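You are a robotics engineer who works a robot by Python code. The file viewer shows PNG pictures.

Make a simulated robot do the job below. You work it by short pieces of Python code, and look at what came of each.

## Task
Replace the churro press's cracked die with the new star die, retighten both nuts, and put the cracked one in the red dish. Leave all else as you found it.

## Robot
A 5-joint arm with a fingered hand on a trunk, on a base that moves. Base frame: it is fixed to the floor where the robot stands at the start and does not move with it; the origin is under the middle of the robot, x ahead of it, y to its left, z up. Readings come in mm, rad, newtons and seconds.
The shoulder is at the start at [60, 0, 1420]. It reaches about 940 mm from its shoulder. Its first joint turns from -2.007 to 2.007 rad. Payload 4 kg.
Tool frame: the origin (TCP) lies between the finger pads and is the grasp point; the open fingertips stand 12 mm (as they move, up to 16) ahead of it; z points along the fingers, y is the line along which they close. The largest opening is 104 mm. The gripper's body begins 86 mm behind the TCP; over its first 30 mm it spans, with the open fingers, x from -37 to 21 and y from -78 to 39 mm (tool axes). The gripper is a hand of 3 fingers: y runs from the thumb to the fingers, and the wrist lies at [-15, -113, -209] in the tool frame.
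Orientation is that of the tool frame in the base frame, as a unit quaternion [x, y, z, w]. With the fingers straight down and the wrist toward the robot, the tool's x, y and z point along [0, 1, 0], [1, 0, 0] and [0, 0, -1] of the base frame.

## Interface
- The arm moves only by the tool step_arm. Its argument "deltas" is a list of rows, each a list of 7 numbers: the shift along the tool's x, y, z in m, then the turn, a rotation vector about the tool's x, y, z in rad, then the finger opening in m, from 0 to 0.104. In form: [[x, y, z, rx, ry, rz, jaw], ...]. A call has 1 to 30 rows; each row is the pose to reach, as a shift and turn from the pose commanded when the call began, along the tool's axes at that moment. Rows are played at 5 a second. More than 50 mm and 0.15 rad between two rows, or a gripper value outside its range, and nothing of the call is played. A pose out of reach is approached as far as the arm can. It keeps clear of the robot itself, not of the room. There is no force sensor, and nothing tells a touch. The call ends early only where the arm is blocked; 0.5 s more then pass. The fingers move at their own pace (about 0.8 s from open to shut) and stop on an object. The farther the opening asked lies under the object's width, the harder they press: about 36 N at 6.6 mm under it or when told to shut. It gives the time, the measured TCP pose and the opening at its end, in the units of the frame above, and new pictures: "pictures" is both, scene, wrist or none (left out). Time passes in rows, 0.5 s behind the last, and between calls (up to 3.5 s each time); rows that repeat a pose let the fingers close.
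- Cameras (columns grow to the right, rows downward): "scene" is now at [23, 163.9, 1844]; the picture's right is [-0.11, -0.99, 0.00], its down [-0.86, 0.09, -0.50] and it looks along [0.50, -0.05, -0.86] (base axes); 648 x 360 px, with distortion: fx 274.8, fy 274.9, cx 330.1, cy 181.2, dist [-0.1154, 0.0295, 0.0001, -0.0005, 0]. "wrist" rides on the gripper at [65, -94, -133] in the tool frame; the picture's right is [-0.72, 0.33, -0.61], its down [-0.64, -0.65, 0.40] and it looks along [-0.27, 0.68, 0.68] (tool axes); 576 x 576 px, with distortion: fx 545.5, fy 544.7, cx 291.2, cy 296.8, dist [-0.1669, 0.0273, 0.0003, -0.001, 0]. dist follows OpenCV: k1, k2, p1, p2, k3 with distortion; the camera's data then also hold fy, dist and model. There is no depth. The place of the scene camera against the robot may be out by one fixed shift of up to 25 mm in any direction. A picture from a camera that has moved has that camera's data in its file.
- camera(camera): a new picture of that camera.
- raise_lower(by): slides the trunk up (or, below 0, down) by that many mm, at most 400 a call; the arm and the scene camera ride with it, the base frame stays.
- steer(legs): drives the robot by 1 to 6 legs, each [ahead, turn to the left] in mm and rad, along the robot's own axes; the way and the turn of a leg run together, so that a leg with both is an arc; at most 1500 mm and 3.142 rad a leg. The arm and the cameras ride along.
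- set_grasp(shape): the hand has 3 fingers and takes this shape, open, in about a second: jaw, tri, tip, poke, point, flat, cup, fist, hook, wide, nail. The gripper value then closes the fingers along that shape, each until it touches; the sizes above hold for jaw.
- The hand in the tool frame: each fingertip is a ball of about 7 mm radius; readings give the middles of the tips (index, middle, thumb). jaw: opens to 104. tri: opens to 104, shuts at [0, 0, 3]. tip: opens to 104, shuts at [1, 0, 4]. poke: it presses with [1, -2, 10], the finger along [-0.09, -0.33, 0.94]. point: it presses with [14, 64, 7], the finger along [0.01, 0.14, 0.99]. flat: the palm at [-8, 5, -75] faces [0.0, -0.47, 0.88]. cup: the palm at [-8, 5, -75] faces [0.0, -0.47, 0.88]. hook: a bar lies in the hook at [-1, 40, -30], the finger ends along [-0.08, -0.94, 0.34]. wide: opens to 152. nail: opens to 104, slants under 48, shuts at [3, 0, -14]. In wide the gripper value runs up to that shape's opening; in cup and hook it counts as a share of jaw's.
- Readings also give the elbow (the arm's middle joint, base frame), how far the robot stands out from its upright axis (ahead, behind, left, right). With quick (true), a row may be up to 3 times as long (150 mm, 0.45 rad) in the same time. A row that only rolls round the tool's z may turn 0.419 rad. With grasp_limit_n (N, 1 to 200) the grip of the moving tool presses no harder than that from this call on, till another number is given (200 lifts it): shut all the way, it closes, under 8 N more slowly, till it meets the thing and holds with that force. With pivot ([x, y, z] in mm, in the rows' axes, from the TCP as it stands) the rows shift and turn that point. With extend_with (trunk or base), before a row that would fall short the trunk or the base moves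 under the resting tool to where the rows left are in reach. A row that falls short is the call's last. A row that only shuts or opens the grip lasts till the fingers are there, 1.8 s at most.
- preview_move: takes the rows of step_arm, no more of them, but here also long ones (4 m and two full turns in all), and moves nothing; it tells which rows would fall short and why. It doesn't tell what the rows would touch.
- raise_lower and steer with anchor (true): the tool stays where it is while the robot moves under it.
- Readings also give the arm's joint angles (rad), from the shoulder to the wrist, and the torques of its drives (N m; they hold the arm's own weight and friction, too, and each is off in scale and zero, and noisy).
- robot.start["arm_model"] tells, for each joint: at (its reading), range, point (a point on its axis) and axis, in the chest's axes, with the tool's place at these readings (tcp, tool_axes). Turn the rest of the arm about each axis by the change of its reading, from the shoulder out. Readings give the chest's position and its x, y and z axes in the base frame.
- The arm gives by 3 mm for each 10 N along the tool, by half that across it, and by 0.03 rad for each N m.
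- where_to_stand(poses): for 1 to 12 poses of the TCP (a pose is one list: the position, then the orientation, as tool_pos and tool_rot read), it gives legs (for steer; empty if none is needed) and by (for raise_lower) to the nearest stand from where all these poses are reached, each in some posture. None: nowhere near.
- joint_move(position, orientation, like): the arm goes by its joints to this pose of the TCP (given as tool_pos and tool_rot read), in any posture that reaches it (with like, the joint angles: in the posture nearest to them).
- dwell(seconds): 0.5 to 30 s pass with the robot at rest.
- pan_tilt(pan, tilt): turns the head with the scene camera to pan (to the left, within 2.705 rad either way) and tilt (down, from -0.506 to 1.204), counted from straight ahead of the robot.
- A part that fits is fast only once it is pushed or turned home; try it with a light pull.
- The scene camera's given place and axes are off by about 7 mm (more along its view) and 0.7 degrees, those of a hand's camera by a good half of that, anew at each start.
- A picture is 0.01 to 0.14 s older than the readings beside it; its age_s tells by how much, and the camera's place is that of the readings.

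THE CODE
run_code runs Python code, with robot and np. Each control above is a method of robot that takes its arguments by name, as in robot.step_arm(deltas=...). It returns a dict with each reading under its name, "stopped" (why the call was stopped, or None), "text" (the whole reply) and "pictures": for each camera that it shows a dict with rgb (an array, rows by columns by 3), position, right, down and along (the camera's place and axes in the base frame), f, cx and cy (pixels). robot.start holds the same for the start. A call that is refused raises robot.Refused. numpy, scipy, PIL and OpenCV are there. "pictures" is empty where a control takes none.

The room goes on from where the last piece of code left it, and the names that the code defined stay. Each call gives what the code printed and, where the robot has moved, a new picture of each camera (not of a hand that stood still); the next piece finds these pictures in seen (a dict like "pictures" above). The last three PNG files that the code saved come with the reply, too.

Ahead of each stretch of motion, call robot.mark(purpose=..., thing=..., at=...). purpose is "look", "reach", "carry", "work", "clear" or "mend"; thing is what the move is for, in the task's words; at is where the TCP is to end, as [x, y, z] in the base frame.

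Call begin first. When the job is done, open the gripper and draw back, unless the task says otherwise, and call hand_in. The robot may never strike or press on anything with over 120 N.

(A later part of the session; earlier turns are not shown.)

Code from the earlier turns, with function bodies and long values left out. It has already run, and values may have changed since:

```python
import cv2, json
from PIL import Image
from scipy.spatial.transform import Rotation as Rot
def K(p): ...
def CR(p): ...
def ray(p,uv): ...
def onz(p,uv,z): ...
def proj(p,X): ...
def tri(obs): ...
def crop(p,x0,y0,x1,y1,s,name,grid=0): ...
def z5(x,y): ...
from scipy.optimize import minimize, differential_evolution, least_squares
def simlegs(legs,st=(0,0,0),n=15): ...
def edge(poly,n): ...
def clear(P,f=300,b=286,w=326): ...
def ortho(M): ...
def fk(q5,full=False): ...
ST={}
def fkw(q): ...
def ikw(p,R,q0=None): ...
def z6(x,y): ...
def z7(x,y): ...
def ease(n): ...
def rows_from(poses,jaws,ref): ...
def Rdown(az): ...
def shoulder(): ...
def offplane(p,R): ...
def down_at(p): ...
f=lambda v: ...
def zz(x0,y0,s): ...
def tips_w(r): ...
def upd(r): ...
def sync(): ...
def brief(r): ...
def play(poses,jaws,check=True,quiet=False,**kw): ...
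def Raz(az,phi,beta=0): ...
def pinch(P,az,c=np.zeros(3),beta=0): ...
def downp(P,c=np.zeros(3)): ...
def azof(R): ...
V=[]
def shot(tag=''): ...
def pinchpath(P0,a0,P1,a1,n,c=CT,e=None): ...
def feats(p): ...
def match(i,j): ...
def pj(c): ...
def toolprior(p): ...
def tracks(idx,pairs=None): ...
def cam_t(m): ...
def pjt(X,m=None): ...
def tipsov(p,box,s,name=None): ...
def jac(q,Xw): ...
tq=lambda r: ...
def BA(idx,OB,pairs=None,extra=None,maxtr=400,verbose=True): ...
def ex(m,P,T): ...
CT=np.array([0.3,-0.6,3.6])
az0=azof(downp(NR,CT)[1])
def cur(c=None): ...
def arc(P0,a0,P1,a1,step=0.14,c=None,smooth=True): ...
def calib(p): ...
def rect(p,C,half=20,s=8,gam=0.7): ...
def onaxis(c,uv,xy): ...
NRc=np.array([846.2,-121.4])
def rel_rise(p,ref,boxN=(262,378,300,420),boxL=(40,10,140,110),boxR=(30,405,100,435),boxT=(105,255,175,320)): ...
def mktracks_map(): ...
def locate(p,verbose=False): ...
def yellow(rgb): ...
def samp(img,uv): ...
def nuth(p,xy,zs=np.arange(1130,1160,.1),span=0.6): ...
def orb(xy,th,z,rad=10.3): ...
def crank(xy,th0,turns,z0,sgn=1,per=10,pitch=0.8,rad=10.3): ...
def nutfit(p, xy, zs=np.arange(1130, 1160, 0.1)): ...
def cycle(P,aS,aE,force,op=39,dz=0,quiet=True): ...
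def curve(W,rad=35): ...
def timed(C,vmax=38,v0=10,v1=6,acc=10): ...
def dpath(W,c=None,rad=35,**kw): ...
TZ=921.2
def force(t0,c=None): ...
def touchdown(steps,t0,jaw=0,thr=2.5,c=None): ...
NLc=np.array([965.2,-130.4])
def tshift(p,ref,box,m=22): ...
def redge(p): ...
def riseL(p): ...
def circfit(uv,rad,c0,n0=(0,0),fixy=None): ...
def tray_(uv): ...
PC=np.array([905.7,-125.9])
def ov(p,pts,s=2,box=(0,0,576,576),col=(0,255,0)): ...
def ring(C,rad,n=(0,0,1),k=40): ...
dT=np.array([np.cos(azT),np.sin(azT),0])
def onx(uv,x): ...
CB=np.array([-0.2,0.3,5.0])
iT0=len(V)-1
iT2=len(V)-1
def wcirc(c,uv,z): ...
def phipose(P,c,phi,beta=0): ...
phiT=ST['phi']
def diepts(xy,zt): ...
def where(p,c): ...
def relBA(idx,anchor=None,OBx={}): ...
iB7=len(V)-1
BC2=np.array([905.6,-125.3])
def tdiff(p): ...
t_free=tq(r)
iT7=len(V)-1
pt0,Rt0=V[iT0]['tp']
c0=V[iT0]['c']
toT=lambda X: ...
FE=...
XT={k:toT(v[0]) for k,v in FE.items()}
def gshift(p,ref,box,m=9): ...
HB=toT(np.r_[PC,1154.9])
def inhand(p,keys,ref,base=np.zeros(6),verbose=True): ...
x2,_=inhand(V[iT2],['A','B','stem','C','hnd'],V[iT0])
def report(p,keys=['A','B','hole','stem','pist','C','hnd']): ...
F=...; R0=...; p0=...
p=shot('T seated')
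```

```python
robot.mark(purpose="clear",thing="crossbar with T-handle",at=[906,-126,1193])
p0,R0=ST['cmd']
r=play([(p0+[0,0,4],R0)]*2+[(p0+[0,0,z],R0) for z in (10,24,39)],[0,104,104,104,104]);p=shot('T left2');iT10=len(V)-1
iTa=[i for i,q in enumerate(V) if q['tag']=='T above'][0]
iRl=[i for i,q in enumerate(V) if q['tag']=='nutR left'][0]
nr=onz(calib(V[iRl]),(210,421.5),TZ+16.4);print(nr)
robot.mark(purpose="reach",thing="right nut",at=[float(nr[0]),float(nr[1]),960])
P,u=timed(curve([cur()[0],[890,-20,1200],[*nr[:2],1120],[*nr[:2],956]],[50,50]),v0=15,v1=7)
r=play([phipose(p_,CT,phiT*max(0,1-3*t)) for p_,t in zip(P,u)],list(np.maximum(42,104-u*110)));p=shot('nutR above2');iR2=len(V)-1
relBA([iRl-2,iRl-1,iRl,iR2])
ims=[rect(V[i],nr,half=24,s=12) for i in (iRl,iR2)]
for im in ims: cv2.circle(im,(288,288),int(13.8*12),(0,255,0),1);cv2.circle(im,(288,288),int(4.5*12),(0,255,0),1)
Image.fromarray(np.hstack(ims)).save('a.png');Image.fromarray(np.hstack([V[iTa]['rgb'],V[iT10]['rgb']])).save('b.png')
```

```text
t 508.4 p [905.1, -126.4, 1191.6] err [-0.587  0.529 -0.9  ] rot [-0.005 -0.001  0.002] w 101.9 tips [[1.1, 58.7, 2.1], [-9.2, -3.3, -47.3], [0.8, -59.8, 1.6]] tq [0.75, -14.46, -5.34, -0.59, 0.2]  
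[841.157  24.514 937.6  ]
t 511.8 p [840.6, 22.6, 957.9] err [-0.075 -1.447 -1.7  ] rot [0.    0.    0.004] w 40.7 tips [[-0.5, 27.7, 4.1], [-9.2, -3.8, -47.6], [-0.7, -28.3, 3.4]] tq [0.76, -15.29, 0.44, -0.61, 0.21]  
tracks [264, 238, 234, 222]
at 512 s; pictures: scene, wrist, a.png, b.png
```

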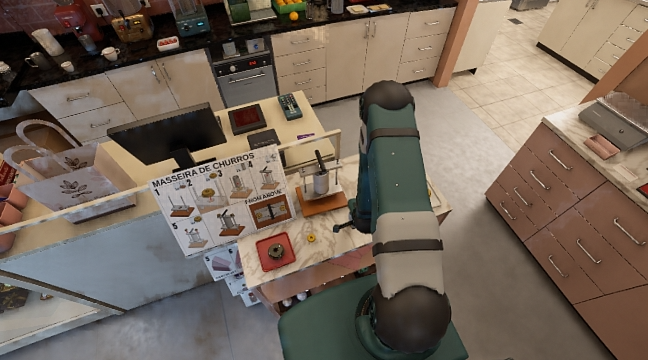

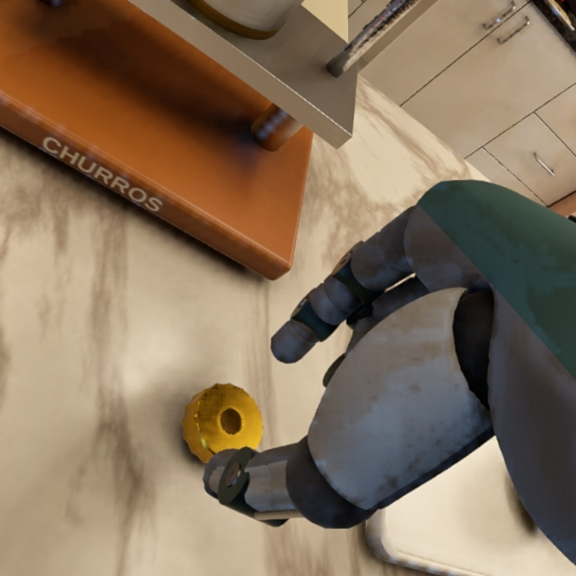

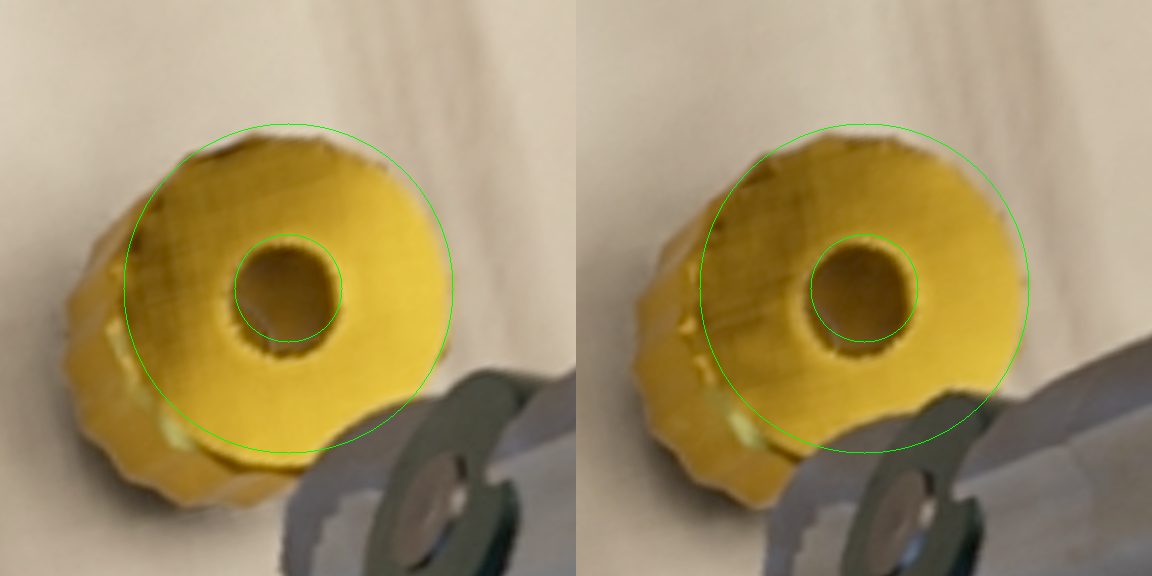

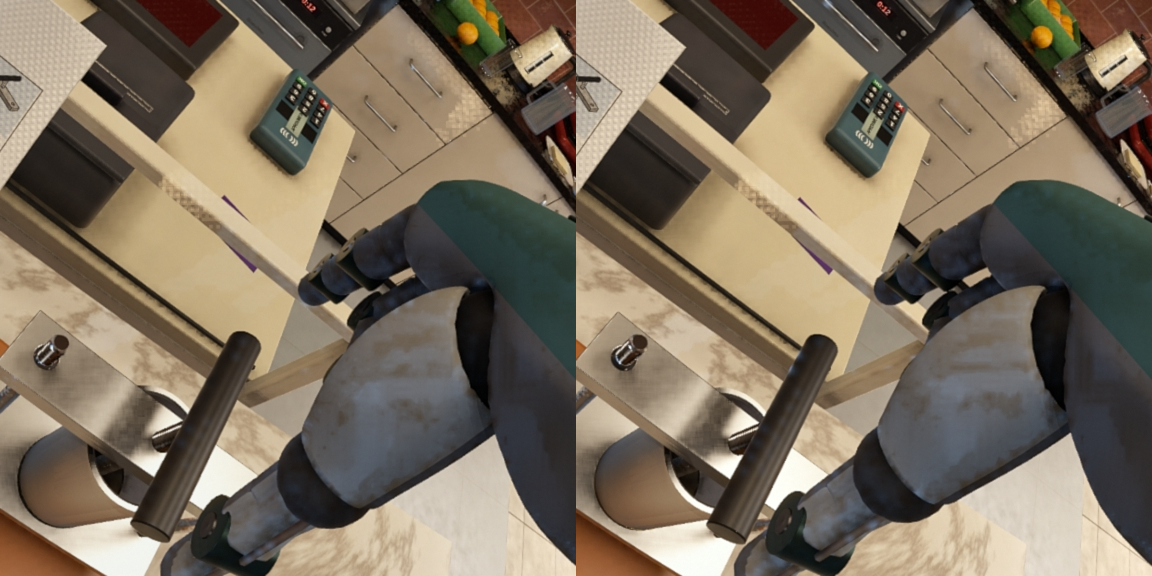

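```python
G=np.array([841.2,25.6,932.0])
robot.mark(purpose="reach",thing="right nut",at=[841,25.5,935])
ps=[downp(G+[0,0,z],CT) for z in (13,5,0)]
r=play(ps+[ps[-1]],[40]*3+[0],grasp_limit_n=10);p=shot('nutR closed');iR3=len(V)-1
robot.mark(purpose="carry",thing="right nut",at=[846,-121.4,1155])
r=play(dpath([[841.2,25.6,1178],[*NRc,1178],[*NRc,1152]],rad=[70,22],vmax=38,v0=7,v1=5,acc=8),0);t_free=tq(r);p=shot('nutR entry');iR4=len(V)-1;locate(p,True)
Image.fromarray(np.hstack([tipsov(V[i],(170,330,330,490),5) for i in (iR3,iR4)])).save('a.png')
```

```text
t 514.2 p [841.1, 24.4, 934.5] err [ 0.382 -0.734 -1.1  ] rot [0.    0.002 0.005] w 23.1 tips [[-0.5, 18.2, 4.5], [-9.3, -3.7, -52.5], [0.0, -20.5, 3.5]] tq [0.71, -16.15, 0.78, -0.71, 0.19]  
t 517.5 p [846.7, -122.1, 1154.2] err [ 0.933 -0.188 -1.4  ] rot [ 0.002 -0.     0.001] w 22.7 tips [[0.8, 17.9, 3.6], [-9.0, -1.7, -58.7], [0.0, -20.5, 3.5]] tq [1.08, -15.6, -4.5, -0.78, 0.16]  
loc 202 131 [-0.164 -0.248  0.47  -0.352 -0.085  0.276]
at 517 s; pictures: scene, wrist, a.png
```

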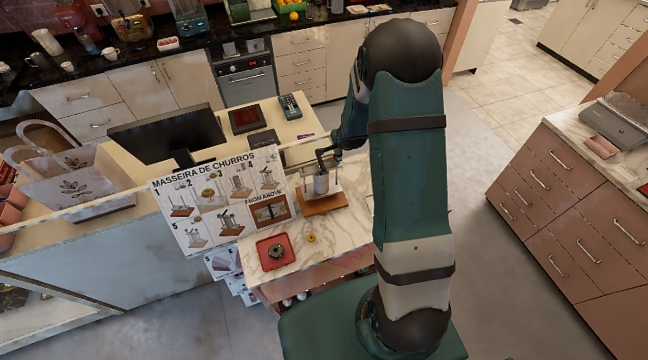

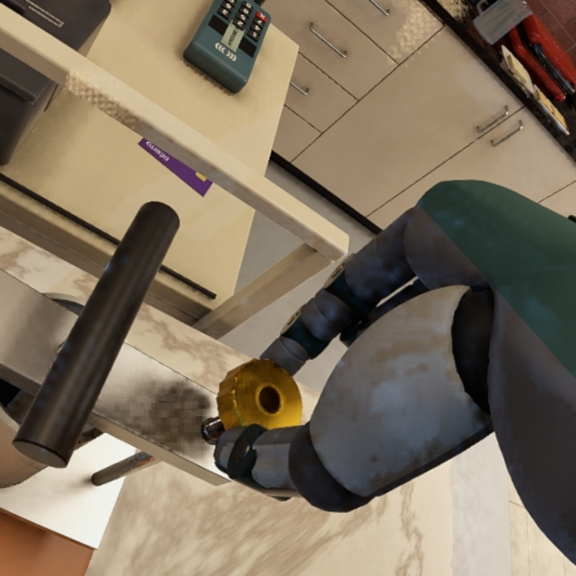

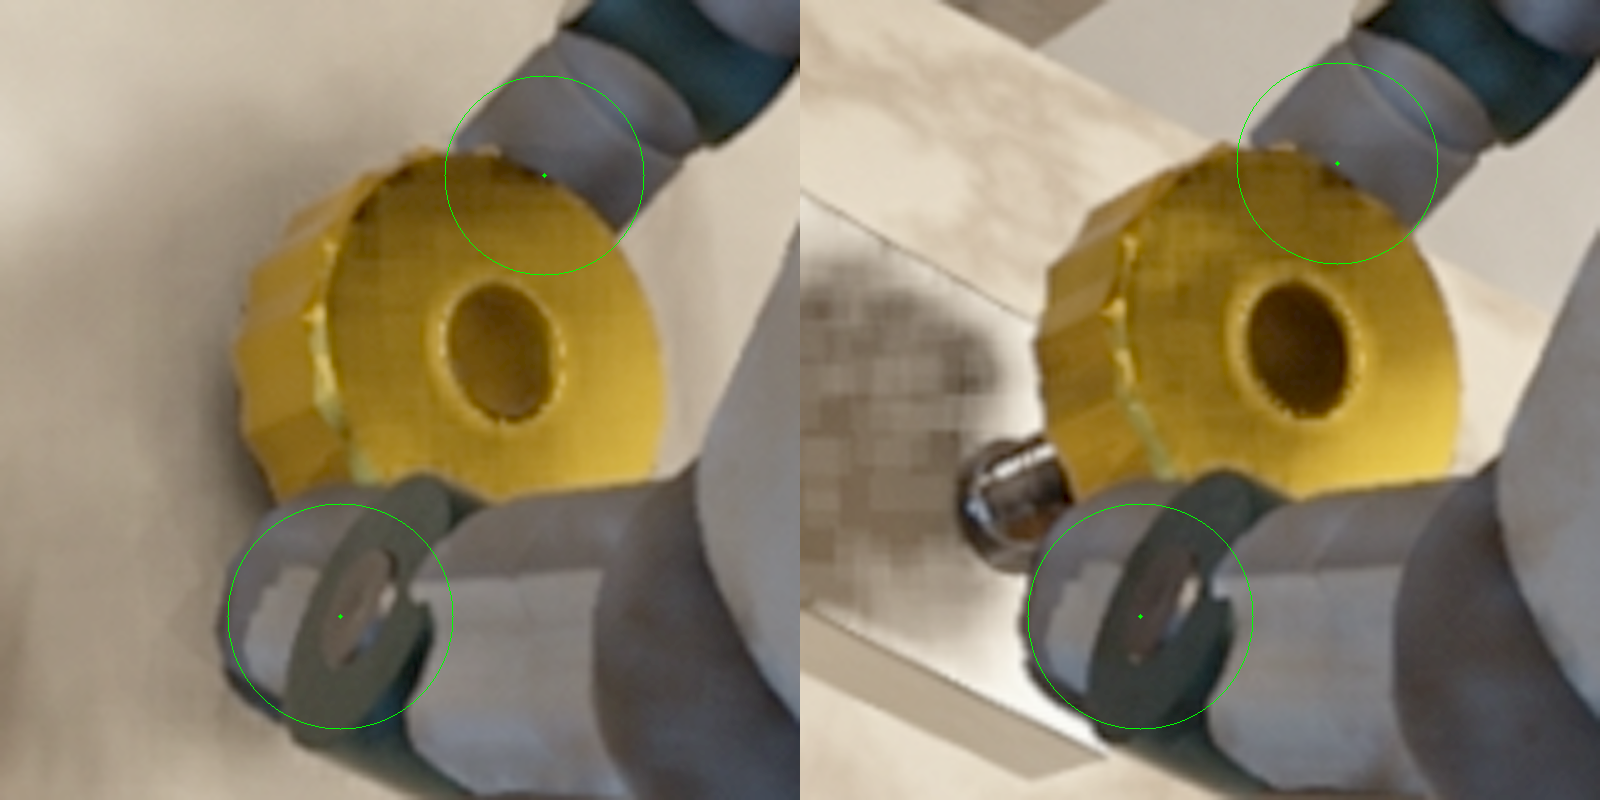

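```python
def ontz(uv,z):
    o,d=tray_([uv]);d=d[0];return o+d*(z-o[2])/d[2]
a=zz(170,330,5)
for z in (-2,-2.8,-3.6):
    CN=ontz(a(497,350),z);print(CN,where(V[iR4],CN)-np.r_[NRc,0])
print(circfit([a(*u) for u in [(450,150),(520,160),(600,215),(650,300),(665,400),(655,470),(370,200),(333,290),(338,380),(375,470)]],13.6,np.array([0,-.6,-2.8])))
print('reference, nut on its rod:',[ (V[i]['tp'][1].T@(np.r_[NRc,h]-V[i]['tp'][0])).round(1) for i,h in [(i,1138.1) for i,q in enumerate(V) if q['tag']=='pull']])
```

```text
[ 0.242 -0.861 -2.   ] [   0.973   -1.011 1156.013]
[ 0.618 -1.416 -2.8  ] [   1.468   -0.558 1156.812]
[ 0.993 -1.971 -3.6  ] [   1.962   -0.104 1157.611]
(array([ 0.698, -2.109, -4.3  , -0.027, -0.032]), np.float64(0.24450058915019035))
reference, nut on its rod: [array([ 2.1, -1.1, -1.4])]
at 517 s; pictures: none, as the robot has not moved
```

```python
CN=np.array([0.5,-1.2,-2.8])
p0,R0=ST['cmd']
r=play([(p0+[-1.2,0.6,-z],R0) for z in (1,3,5,7.5,10)],0);F=force(t_free);print(F)
if F[2]<3: touchdown([5,2,1.5,1.5,1.5],t_free,thr=3.5)
p=shot('nutR on');locate(p,True);print(nuth(p,NRc),where(p,CN))
Image.fromarray(tipsov(p,(170,330,330,490),5)).save('a.png')
```

```text
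t 518.9 p [844.7, -122.0, 1145.2] err [ 0.133 -0.688 -0.4  ] rot [0.002 0.002 0.001] w 22.4 tips [[1.2, 17.0, 3.7], [-9.0, -1.7, -58.7], [0.7, -20.3, 3.0]] tq [0.52, -16.0, -4.87, -0.89, 0.24]  
[-1.098  0.512 -0.644]
cmd z 1140.6 meas 1138.9 F [-0.556  0.287 -1.051] w 22.4
cmd z 1138.6 meas 1137.3 F [-0.36   0.19   0.069] w 22.4
cmd z 1137.1 meas 1136.8 F [-0.945  0.475  3.266] w 22.4
cmd z 1135.6 meas 1136.8 F [0.378 0.104 3.635] w 23.8
loc 206 139 [-0.151  0.164  0.419 -0.101  0.371  0.27 ]
1139.3 [ 846.293 -120.848 1139.877]
at 521 s; pictures: scene, wrist, a.png
```

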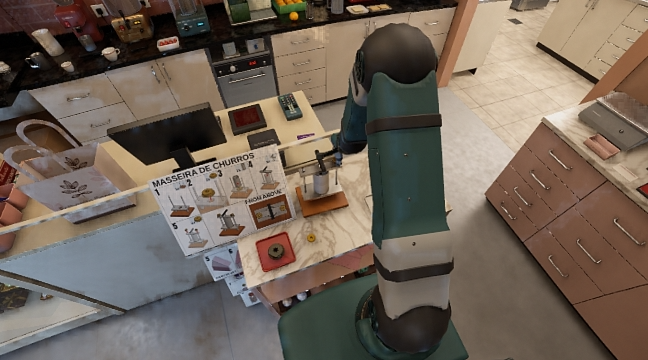

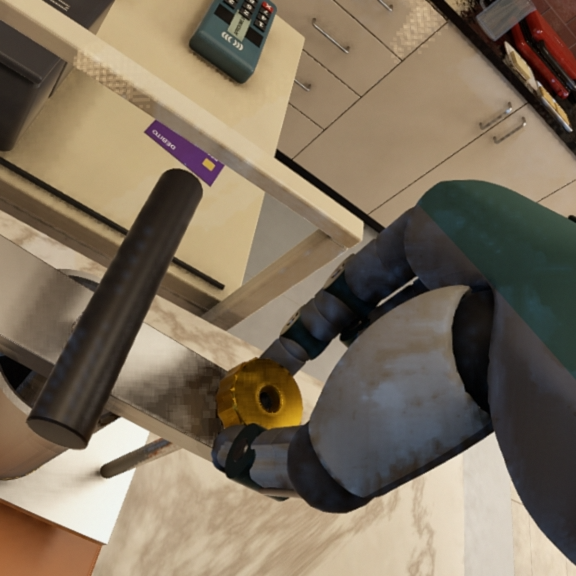

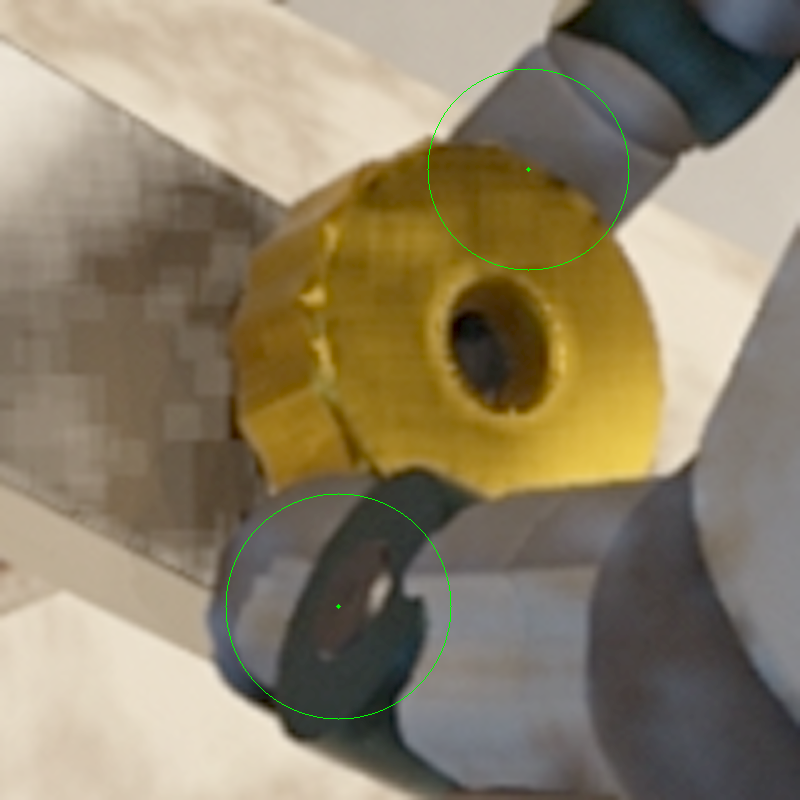

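```python
def tcycle(P,aS,aE,force_,dz=-0.8,op=39,first=False,znext=None):
    P=np.array(P,float);P0,a0=cur()
    fw=arc(P0,a0,P+[0,0,dz],aE,step=0.17);back=arc(P+[0,0,dz],aE,P+[0,0,-0.17 if znext is None else znext-P[2]],aS,step=0.24)
    pre=[] if first else [ST['cmd']]
    ps=pre+fw+[fw[-1]]+back;js=[0]*(len(pre)+len(fw))+[op]*(1+len(back))
    return play(ps,js,grasp_limit_n=force_,quiet=True,quick=True)
robot.mark(purpose="work",thing="right nut",at=[846.2,-121.4,1135])
hR=1139.3;NT=0
for k in range(4):
    r=tcycle([*NRc,hR-6.0],az0+0.46,az0-0.78,10,dz=-1.2,first=(k==0));NT+=1;p=shot('TR');locate(p)
    h=nuth(p,NRc);print(NT,r['clock'],h,tq(r),ST['p']-ST['cmd'][0]);hR=0.5*(hR-.17)+.5*h
ims=[cv2.resize(q['rgb'][340:470,200:330],None,fx=3,fy=3,interpolation=cv2.INTER_CUBIC) for q in V[-4:]]
Image.fromarray(np.hstack(ims)).save('a.png')
```

```text
1 525.2 1139.1 [  0.56 -15.47  -3.92  -0.74   0.24] [ 0.36   0.08  -1.221]
2 531.4 1139.1 [  1.25 -15.31  -4.29  -0.78   0.2 ] [ 0.56  -0.12  -0.536]
3 537.5 1138.9 [  1.01 -15.39  -3.81  -0.75   0.23] [ 0.16   0.18  -0.743]
4 543.6 1138.8 [  0.55 -15.87  -3.97  -0.62   0.23] [ 0.16  -1.02  -0.597]
at 544 s; pictures: scene, wrist, a.png
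```

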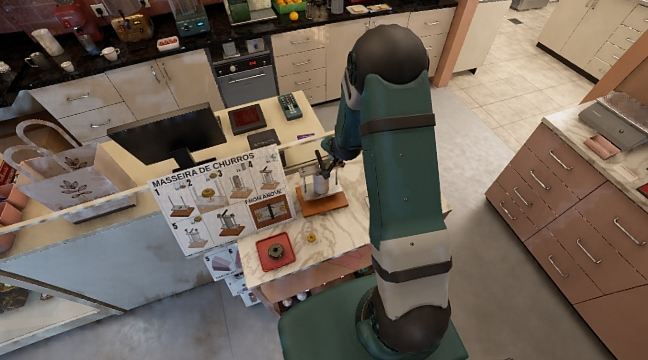

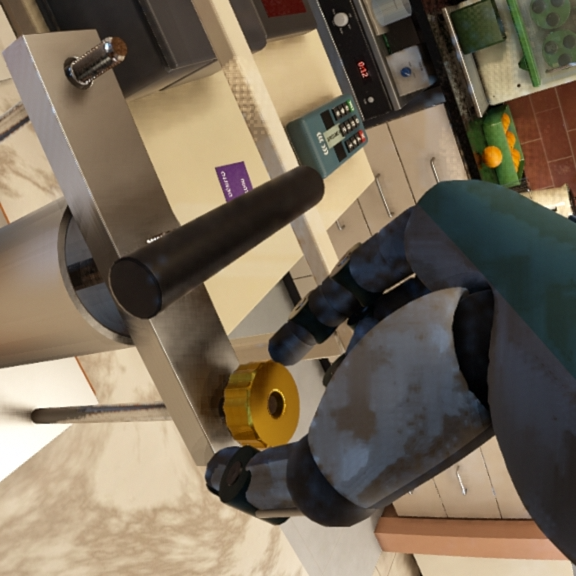

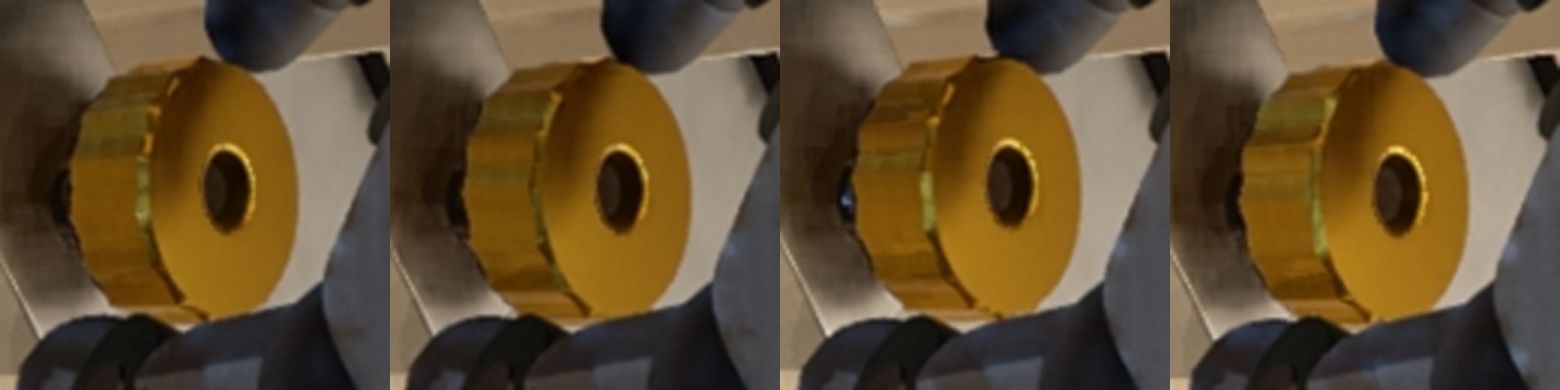

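```python
hs=[]
for k in range(22):
    r=tcycle([*NRc,max(1129.4,hR-5.7)],az0+0.46,az0-0.78,10,dz=-0.3);NT+=1;p=shot('TR');locate(p)
    h=nuth(p,NRc);hs.append(h);print(NT,h,tq(r),ST['p']-ST['cmd'][0]);hR=0.6*(hR-.17)+.4*h
    if hR<1135.35 or (k>4 and hs[-5]-h<0.15): break
ims=[cv2.resize(q['rgb'][340:470,200:330],None,fx=3,fy=3,interpolation=cv2.INTER_CUBIC) for q in (V[8],V[-3],V[-2],V[-1])]
Image.fromarray(np.hstack(ims)).save('a.png')
```

```text
5 1138.6 [  0.45 -15.45  -3.89  -0.72   0.24] [-0.24  -0.62  -0.574]
6 1138.3 [  0.49 -15.38  -3.97  -0.74   0.24] [-0.54  -0.82  -0.911]
7 1138.1 [  0.47 -15.6   -4.21  -0.61   0.22] [-1.74  -0.62   0.407]
8 1137.8 [  0.55 -15.97  -3.86  -0.7    0.23] [ 0.26   0.08  -0.282]
9 1137.6 [  0.5  -15.36  -3.96  -0.72   0.23] [ 0.36  -0.42  -0.335]
10 1137.3 [  0.91 -15.42  -3.92  -0.67   0.23] [-0.74   0.28  -0.207]
11 1137.0 [  0.53 -15.34  -3.98  -0.73   0.23] [-0.84  -0.12  -0.051]
12 1137.1 [  0.51 -16.02  -3.82  -0.62   0.23] [ 0.26  -0.42  -0.077]
13 1136.7 [  0.58 -15.39  -3.98  -0.72   0.22] [-0.44   0.48  -0.152]
14 1136.6 [  0.91 -16.05  -3.89  -0.6    0.23] [-0.14   0.28  -0.118]
15 1136.1 [  0.53 -15.45  -3.92  -0.74   0.22] [-1.24  -0.22  -1.737]
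16 1136.1 [  0.51 -16.06  -3.9   -0.73   0.22] [-0.14  -0.32  -0.128]
17 1135.8 [  0.64 -15.3   -3.95  -0.75   0.23] [0.26  0.18  0.457]
18 1135.7 [  0.59 -15.43  -3.83  -0.74   0.21] [-0.54  -0.62  -0.812]
19 1135.4 [  0.46 -15.35  -3.91  -0.72   0.22] [-1.04  -0.92  -0.034]
20 1135.2 [  0.6  -15.34  -4.08  -0.64   0.22] [ 0.56   0.18  -0.406]
at 640 s; pictures: scene, wrist, a.png
```

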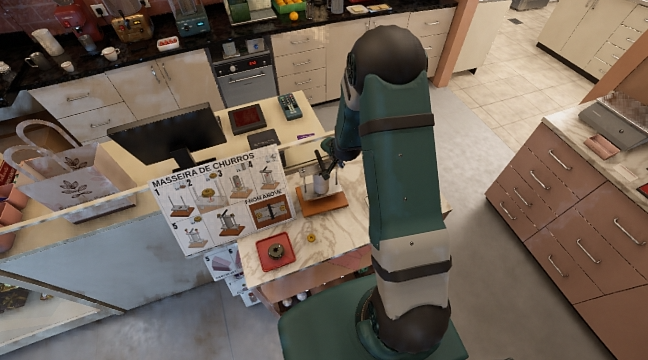

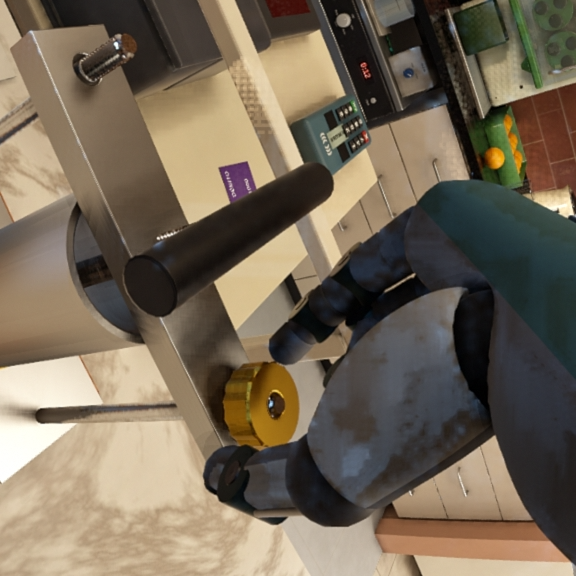

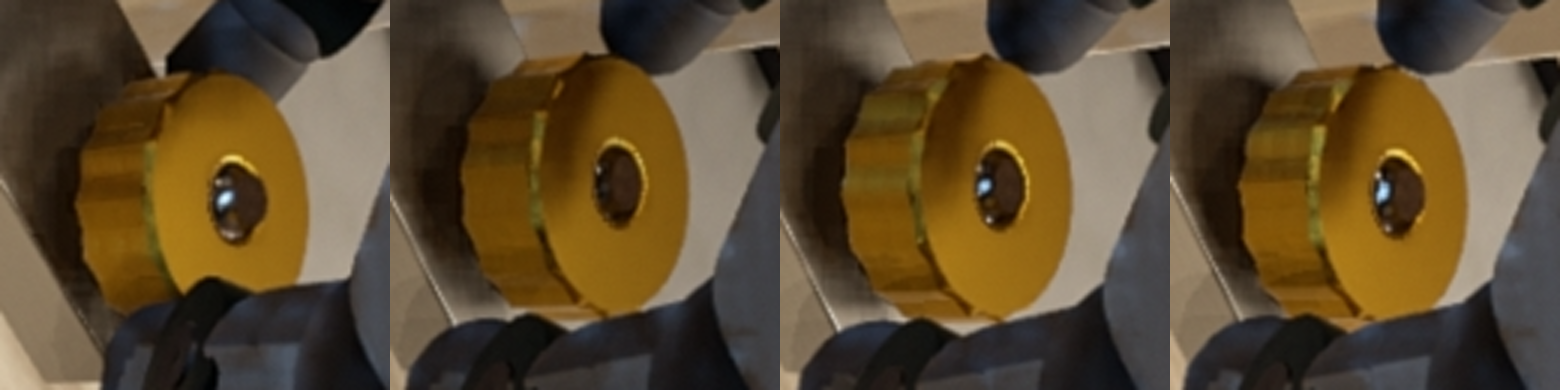

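```python
def stroke(P,aE,force_,step=0.15):
    P0,a0=cur();fw=arc(P0,a0,P,aE,step=step);return play([ST['cmd']]+fw,0,grasp_limit_n=force_,quiet=True,quick=step>0.149)
def back(P,aS,op=39):
    P0,a0=cur();b_=arc(P0,a0,P,aS,step=0.24);return play([ST['cmd']]+b_,op,quiet=True,quick=True)
for k in range(7):
    r=stroke([*NRc,1129.3],az0-0.74,12);NT+=1;ft=r['fingertips'];print(NT,'w',r['width'],ft[0],ft[2],tq(r),ST['p']-ST['cmd'][0]);shot('TRend')
    lag=ft[2][0]-ft[0][0]
    if lag<-4.5: break
    r=back([*NRc,1129.3],az0+0.46);p=shot('TR');locate(p);print('   h',nuth(p,NRc))
```

```text
21 w 21.8 [1.5, 17.3, 3.4] [0.0, -20.0, 3.0] [ -0.64 -15.19  -2.15  -0.87   0.25] [-0.21  -0.229 -0.517]
   h 1134.9
22 w 25.5 [0.8, 16.9, 2.9] [-0.2, -21.2, 3.3] [  0.54 -16.15  -3.09  -1.01   0.21] [-0.51  -0.329 -0.917]
   h 1134.9
23 w 25.0 [0.7, 17.4, 3.4] [-0.7, -21.2, 2.5] [  0.18 -16.2   -3.38  -1.35   0.35] [-0.31  -0.129 -0.417]
   h 1134.6
24 w 23.4 [0.5, 17.0, 4.3] [0.5, -20.5, 2.5] [  0.66 -15.26  -2.47  -0.96   0.24] [-1.01   0.271  0.983]
   h 1134.5
25 w 23.3 [-0.3, 17.6, 3.6] [0.6, -21.2, 2.1] [  0.49 -16.04  -2.7   -0.94   0.17] [ 0.09  -1.429 -0.817]
   h 1134.2
26 w 23.2 [0.4, 17.2, 4.7] [-0.2, -20.8, 2.6] [ -0.69 -16.76  -3.53  -1.33   0.37] [0.49  0.571 0.183]
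   h 1134.0
27 w 21.4 [0.2, 17.4, 3.7] [-0.4, -21.6, 2.9] [  0.78 -16.    -2.95  -0.92   0.23] [-0.81   0.671 -0.217]
   h 1133.8
at 687 s; pictures: scene, wrist
```

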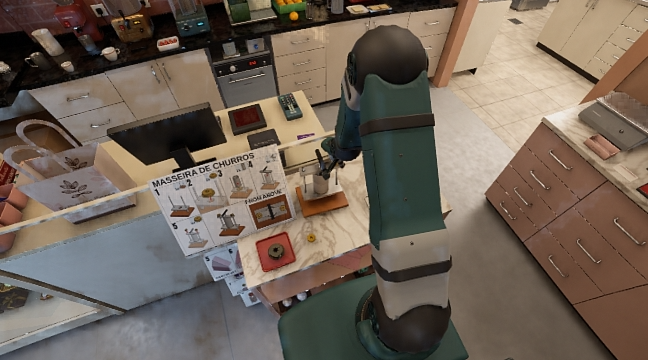

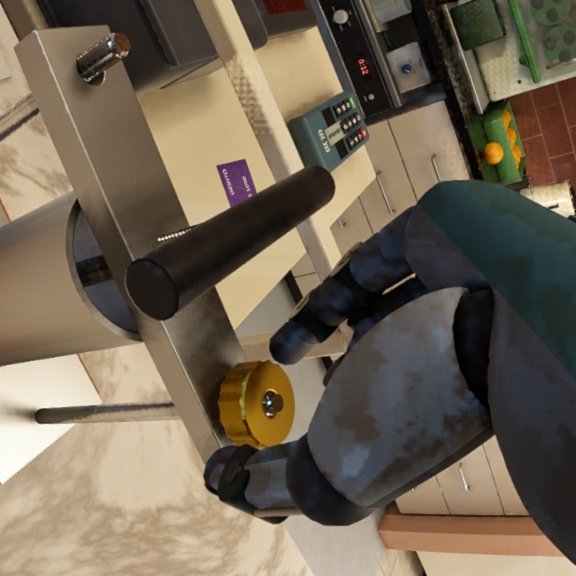

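```python
iTR=[i for i,q in enumerate(V) if q['tag']=='TR']
ref=V[iTR[15]];cref=ref['c']
crop(ref,0,10,150,130,7,'b.png',grid=10)
def patchz(p,ref,C,half=(9,16),dzs=np.arange(-2,5,.1)):
    def R_(q,dz): 
        im=rect(q,np.array(C)+[0,0,dz],half=20,s=4).astype(np.float32).mean(2);im=cv2.GaussianBlur(im,(0,0),1);return np.sqrt(np.hypot(cv2.Sobel(im,5,1,0),cv2.Sobel(im,5,0,1)))
    T=R_(ref,0);return T
ims=[]
for i in (iTR[15],iTR[19],iTR[22],iTR[24],iTR[26]):
    im=rect(V[i],[968,-130,1118.3],half=24,s=7);cv2.circle(im,(168+int(2.8*7),168-3),5*7,(0,255,0),1)
    for y in range(0,336,35): cv2.line(im,(0,y),(336,y),(0,200,255),1)
    for x in range(0,336,35): cv2.line(im,(x,0),(x,336),(0,200,255),1)
    ims.append(im)
Image.fromarray(np.hstack(ims)).save('a.png')
d=np.array([968,-130,1118.3])-cref['position'];print(d,np.degrees(np.arctan2(-d[2],np.hypot(*d[:2]))))
for i in iTR[14:]:
    p=V[i];out=[]
    for X,box in (([979.7,-117.5,1118.3],(14,22,44,52)),([909.3,-81,1154.9],(125,258,180,318)),(np.r_[NLc,1136.8],(108,30,138,58))):
        u=proj(cref,X)[0].round().astype(int);hw=14 if X[0]>950 else 28;box=(max(0,u[0]-hw),u[1]-hw,u[0]+hw,u[1]+hw)
        sft,mx=gshift(p,ref,box,m=16);e=sft-(proj(p['c'],X)[0]-proj(cref,X)[0]);jz=proj(cref,np.array(X)+[0,0,1])[0]-proj(cref,X)[0]
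        out.append((round(float(e@jz/(jz@jz)),2),round(mx,2)))
    print(i,nuth(p,NRc),out)
```

```text
[  35.292 -125.849 -127.151] 44.210519315496974
131 1136.1 [(-0.17, 0.97), (-0.32, 0.92), (-0.3, 0.93)]
132 1136.1 [(0.0, 1.0), (0.01, 1.0), (0.03, 1.0)]
133 1135.8 [(-0.02, 0.98), (-0.07, 0.93), (-0.06, 0.94)]
134 1135.7 [(-1.25, 0.77), (0.01, 0.87), (0.05, 0.92)]
135 1135.4 [(-0.28, 0.94), (-0.05, 0.96), (0.0, 0.92)]
136 1135.2 [(-1.69, 0.7), (0.95, 0.89), (-0.09, 0.92)]
138 1134.9 [(-1.83, 0.71), (0.97, 0.91), (-0.13, 0.91)]
140 1134.9 [(-1.81, 0.68), (1.07, 0.91), (0.07, 0.94)]
142 1134.6 [(-1.64, 0.74), (1.03, 0.89), (-0.01, 0.92)]
144 1134.5 [(-1.28, 0.62), (1.68, 0.89), (0.13, 0.93)]
146 1134.2 [(0.97, 0.5), (1.81, 0.9), (-0.05, 0.92)]
148 1134.0 [(-1.69, 0.49), (2.23, 0.91), (-0.09, 0.94)]
150 1133.8 [(-1.61, 0.48), (2.79, 0.89), (-0.08, 0.91)]
at 687 s; pictures: b.png, a.png
```

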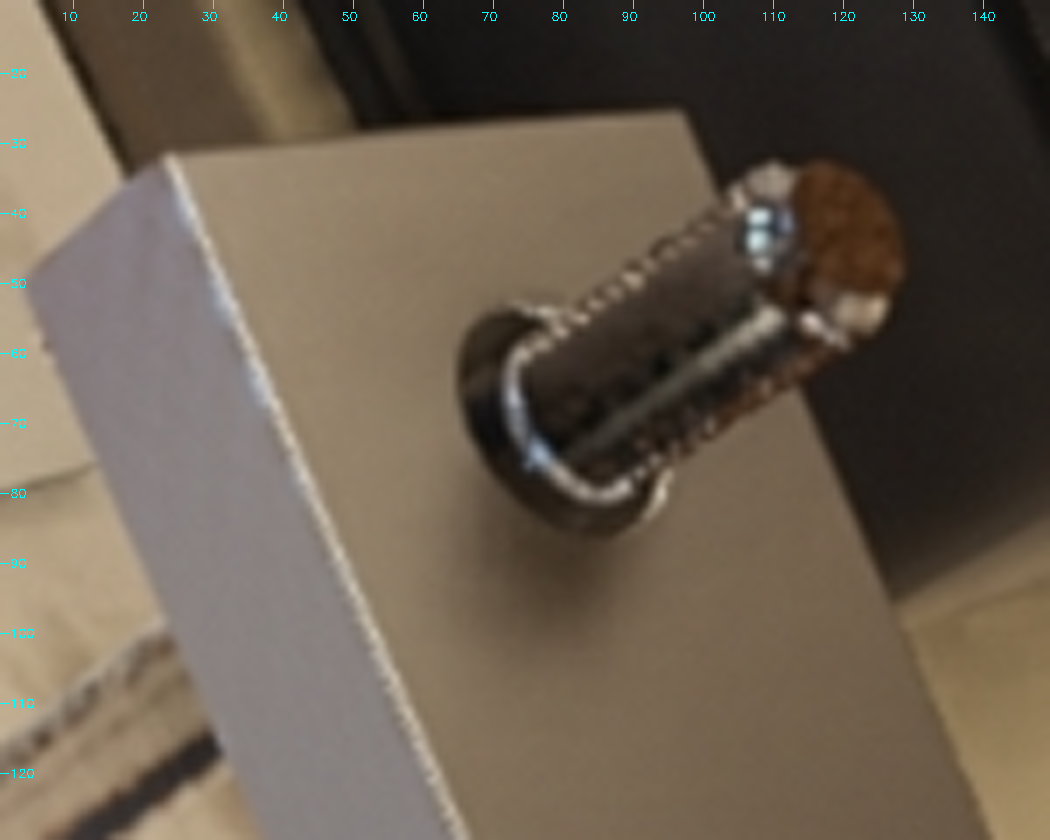

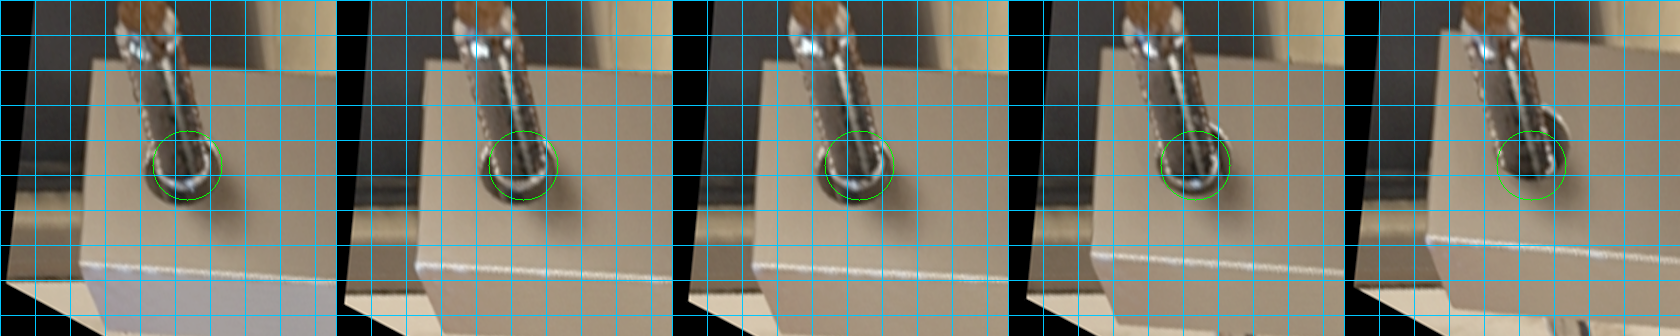

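```python
def leftrise(p):
    # shift of the crossbar's far edge at its left end, in the plane of its top
    def e(q):
        im=rect(q,[968,-130,1118.3],half=24,s=7).astype(np.float32)[:,96:112].mean((1,2));g=np.diff(cv2.GaussianBlur(im[:,None],(0,0),2)[:,0]);return g[15:90].argmax()+15
    return round((e(ref)-e(p))/7*np.tan(np.radians(44.2)),2)
print([leftrise(V[i]) for i in iTR[15:]])
robot.mark(purpose="mend",thing="right nut",at=[846.2,-121.4,1133])
for k in range(6):
    lr=leftrise(V[-1])
    if lr<0.3: break
    amt=float(np.clip(lr/0.75,0.3,1.2))
    r=cycle([*NRc,1129.3],az0+0.46-amt,az0+0.46,12);p=shot('TRb');locate(p);print(amt,nuth(p,NRc),leftrise(p))
ims=[]
for q in (ref,V[-2],V[-1]):
    im=rect(q,[968,-130,1118.3],half=24,s=7)
    for y in range(0,336,35): cv2.line(im,(0,y),(336,y),(0,200,255),1)
    ims.append(im)
Image.fromarray(np.hstack(ims)).save('a.png')
```

```text
[np.float64(0.0), np.float64(0.0), np.float64(0.14), np.float64(0.0), np.float64(0.0), np.float64(-0.28), np.float64(0.0), np.float64(-0.14), np.float64(0.83), np.float64(1.67), np.float64(2.64), np.float64(4.17)]
1.2 1134.0 3.33
1.2 1134.1 2.78
1.2 1134.3 1.94
1.2 1134.7 2.08
1.2 1134.9 2.22
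1.2 1135.0 1.94
at 723 s; pictures: scene, wrist, a.png
```

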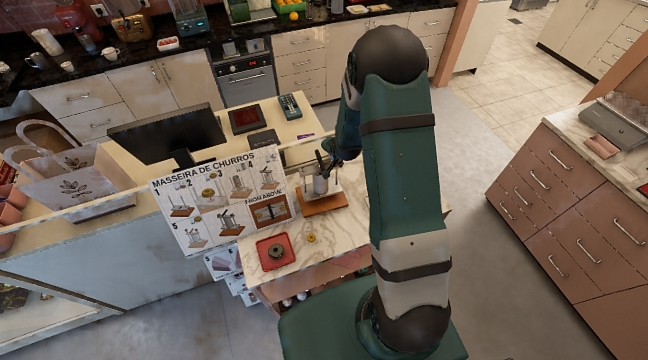

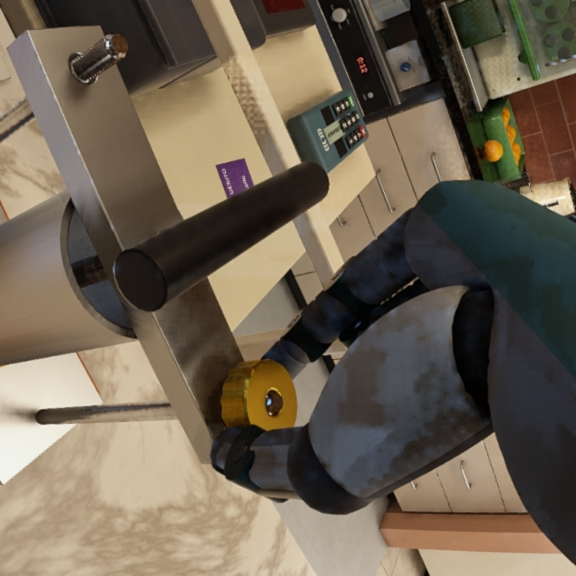

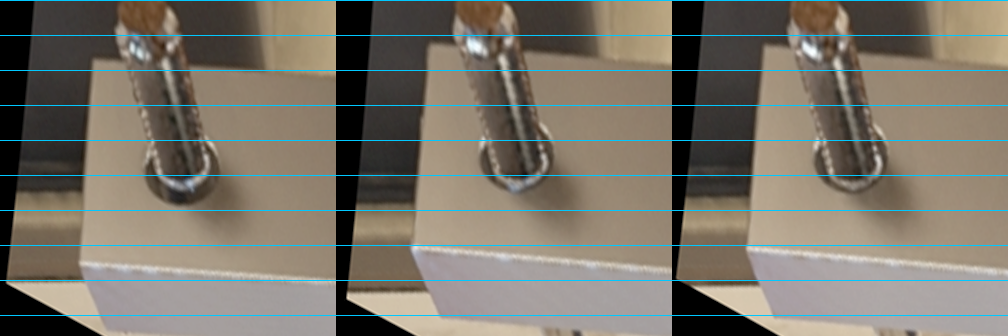

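```python
def barpose(p,ref):
    cr=ref['c'];F_={'FL':([979.7,-117.0,1118.3],13),'BL':([977.5,-146,1118.3],12),'Tn':([909.3,-81,1154.9],30),'Tf':([902.4,-169,1158],20),'FLb':([979.7,-117,1107.5],9)}
    ob={}
    for k,(X,hw) in F_.items():
        u=proj(cr,X)[0].round().astype(int);box=(max(0,u[0]-hw),max(0,u[1]-hw),u[0]+hw,u[1]+hw);sft,mx=gshift(p,ref,box,m=16)
        ob[k]=(np.array(X),sft-(proj(p['c'],X)[0]-proj(cr,X)[0]),mx)
    C=np.r_[PC,1107.5]
    f=lambda x:np.r_[np.concatenate([(proj(cr,C+Rot.from_rotvec(x[3:]/60).apply(X-C)+x[:3])[0]-proj(cr,X)[0]-e)/(0.4 if mx>.75 else 3) for X,e,mx in ob.values()]),x/2]
    x=least_squares(f,np.zeros(6),loss='soft_l1').x
    return x.round(2),[round(v[2],2) for v in ob.values()]
iTb=[i for i,q in enumerate(V) if q['tag']=='TRb']
for i in iTR[17:]+iTb: print(V[i]['tag'],nuth(V[i],NRc),*barpose(V[i],ref))
Image.fromarray(np.hstack([cv2.resize(q['rgb'][170:360,30:170],None,fx=3.5,fy=3.5,interpolation=cv2.INTER_CUBIC) for q in (ref,V[iTR[26]],V[-1])])).save('a.png')
```

```text
TR 1135.7 [-0.06 -0.42 -0.23 -0.18 -0.    0.16] [0.76, 0.98, 0.87, 0.93, 0.86]
TR 1135.4 [-0.01 -0.01 -0.08  0.01  0.03  0.  ] [0.94, 0.99, 0.95, 0.99, 0.95]
TR 1135.2 [-0.03 -0.99 -0.23 -0.02 -0.08  0.71] [0.7, 0.87, 0.89, 0.92, 0.94]
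TR 1134.9 [-0.16 -0.91 -0.34  0.07 -0.06  0.68] [0.7, 0.93, 0.9, 0.9, 0.93]
TR 1134.9 [-0.14 -1.11 -0.25 -0.09 -0.13  0.85] [0.67, 0.91, 0.9, 0.91, 0.95]
TR 1134.6 [-0.09 -0.86 -0.24  0.09 -0.11  0.69] [0.73, 0.94, 0.89, 0.87, 0.93]
TR 1134.5 [-0.13 -1.33 -0.1   0.02 -0.44  0.72] [0.61, 0.96, 0.89, 0.9, 0.93]
TR 1134.2 [-0.61 -1.46 -0.11 -0.18 -0.88  0.8 ] [0.52, 0.93, 0.89, 0.88, 0.93]
TR 1134.0 [-0.98 -1.43  0.05 -0.07 -1.08  0.37] [0.5, 0.87, 0.91, 0.84, 0.94]
TR 1133.8 [-0.92 -1.97  0.26 -0.17 -1.31 -0.05] [0.52, 0.84, 0.89, 0.83, 0.9]
TRb 1134.0 [-0.75 -1.24 -0.37 -0.28 -0.99 -0.83] [0.61, 0.81, 0.85, 0.84, 0.81]
TRb 1134.1 [-0.5  -0.94 -0.16 -0.17 -0.52 -1.06] [0.56, 0.83, 0.87, 0.84, 0.89]
TRb 1134.3 [ 0.2  -1.28 -0.61 -0.15 -0.14 -0.89] [0.56, 0.93, 0.88, 0.87, 0.9]
TRb 1134.7 [ 0.43 -1.41 -0.42 -0.17 -0.14 -0.84] [0.53, 0.93, 0.87, 0.89, 0.88]
TRb 1134.9 [ 0.35 -1.47 -0.4  -0.18 -0.18 -0.79] [0.52, 0.93, 0.86, 0.89, 0.9]
TRb 1135.0 [ 0.64 -1.35 -0.4  -0.12 -0.02 -0.89] [0.57, 0.93, 0.88, 0.92, 0.91]
at 723 s; pictures: a.png
```

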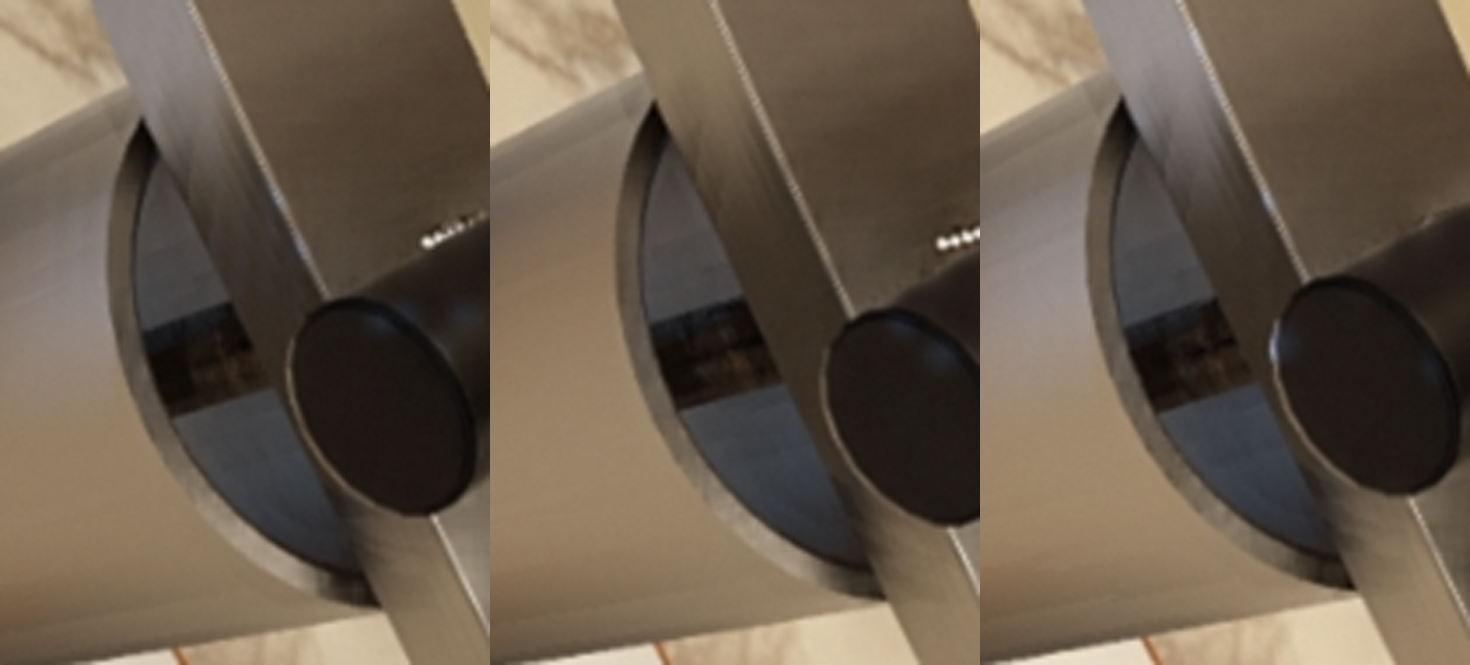

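```python
robot.mark(purpose="work",thing="right nut",at=[846.2,-121.4,1133])
# the pinch is still shut at the start pose of a clockwise stroke
r=tcycle([*NRc,1129.4],az0+0.46,az0-0.74,12,dz=-0.1,first=True,znext=1129.4);p=shot('TR2');locate(p);print(nuth(p,NRc),*barpose(p,ref))
r=tcycle([*NRc,1129.4],az0+0.46,az0-0.74,12,dz=-0.1,znext=1129.4);p=shot('TR2');locate(p);print(nuth(p,NRc),*barpose(p,ref))
r=stroke([*NRc,1129.3],az0-0.45,12);brief(r)
iLl=[i for i,q in enumerate(V) if q['tag']=='nutL left'][0]
nl=onz(calib(V[iLl]),(208.5,419),TZ+16.2);print(nl)
```

```text
1134.8 [ 0.48 -1.34 -0.4  -0.14 -0.06 -0.87] [0.59, 0.92, 0.9, 0.95, 0.92]
1134.7 [ 0.22 -1.41 -0.5  -0.2  -0.08 -0.84] [0.54, 0.93, 0.83, 0.88, 0.87]
t 737.1 p [843.7, -119.9, 1132.1] err [-0.972  1.022 -0.493] rot [-0.002 -0.    -0.   ] w 22.1 tips [[-0.3, 17.6, 3.4], [-9.1, -2.1, -57.4], [-2.3, -20.1, 3.0]] tq [-1.15, -15.96, -4.49, -1.19, 0.44]  
[1000.837   26.024  937.4  ]
at 737 s; pictures: scene, wrist
```

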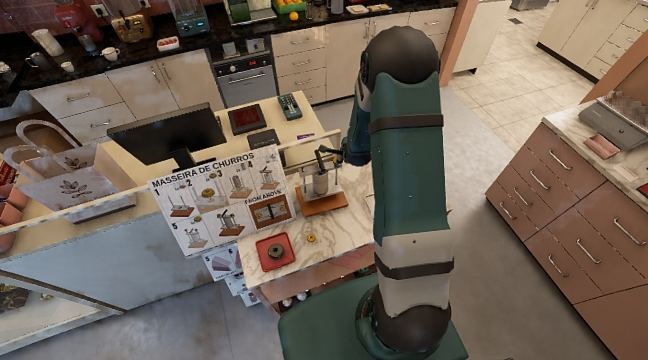

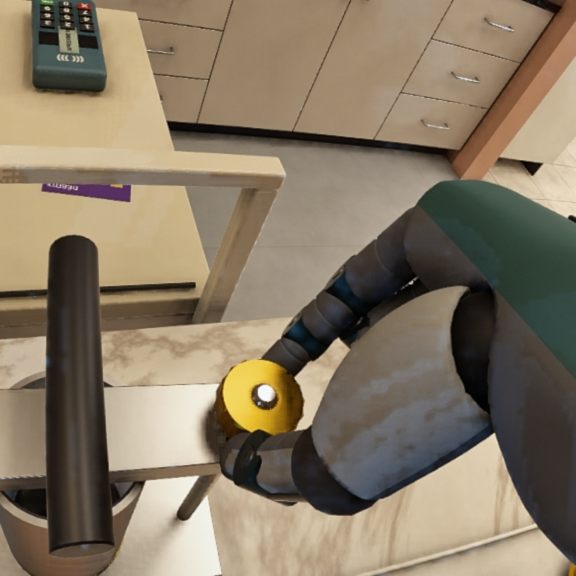

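```python
robot.mark(purpose="clear",thing="right nut",at=[846,-121,1170])
P0,a0=cur()
r=play([ST['cmd']]+[pinch(P0+[0,0,z],a0+(az0-a0)*t,CT) for z,t in ((6,.05),(17,.25),(32,.45))],41)
robot.mark(purpose="reach",thing="left nut",at=[1000.8,26,960])
P0,a0=cur();d0=a0-az0
P,u=timed(curve([P0,[850,-100,1195],[900,15,1190],[*nl[:2],1100],[*nl[:2],956]],[20,50,50]),v0=15,v1=7)
r=play([pinch(p_,azof(downp(p_,CT)[1])+d0*max(0,1-4*t),CT) for p_,t in zip(P,u)],41);p=shot('nutL above2');iL3=len(V)-1
relBA([iLl-2,iLl-1,iLl,iL3])
ims=[rect(V[i],nl,half=24,s=12) for i in (iLl,iL3)]
for im in ims: cv2.circle(im,(288,288),int(13.8*12),(0,255,0),1);cv2.circle(im,(288,288),int(4.5*12),(0,255,0),1)
Image.fromarray(np.hstack(ims)).save('a.png');print(p['tp'][0],ST['cmd'][0])
```

```text
t 739.1 p [845.2, -122.5, 1164.2] err [ 0.097 -1.    -0.592] rot [-0.     0.     0.004] w 41.7 tips [[-0.6, 28.0, 3.3], [-9.7, -4.6, -46.9], [0.4, -29.3, 3.2]] tq [1.27, -15.75, -4.57, -0.66, 0.19]  
t 742.3 p [1000.3, 25.0, 958.9] err [-0.283 -0.404 -0.7  ] rot [-0.002 -0.     0.001] w 41.7 tips [[-0.6, 28.0, 3.3], [-9.7, -4.6, -46.9], [0.4, -29.3, 3.2]] tq [0.75, -15.65, 1.24, -0.75, 0.19]  
tracks [434, 385, 213, 155]
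[1000.455   24.705  957.921] [1000.583   25.404  959.6  ]
at 742 s; pictures: scene, wrist, a.png
```

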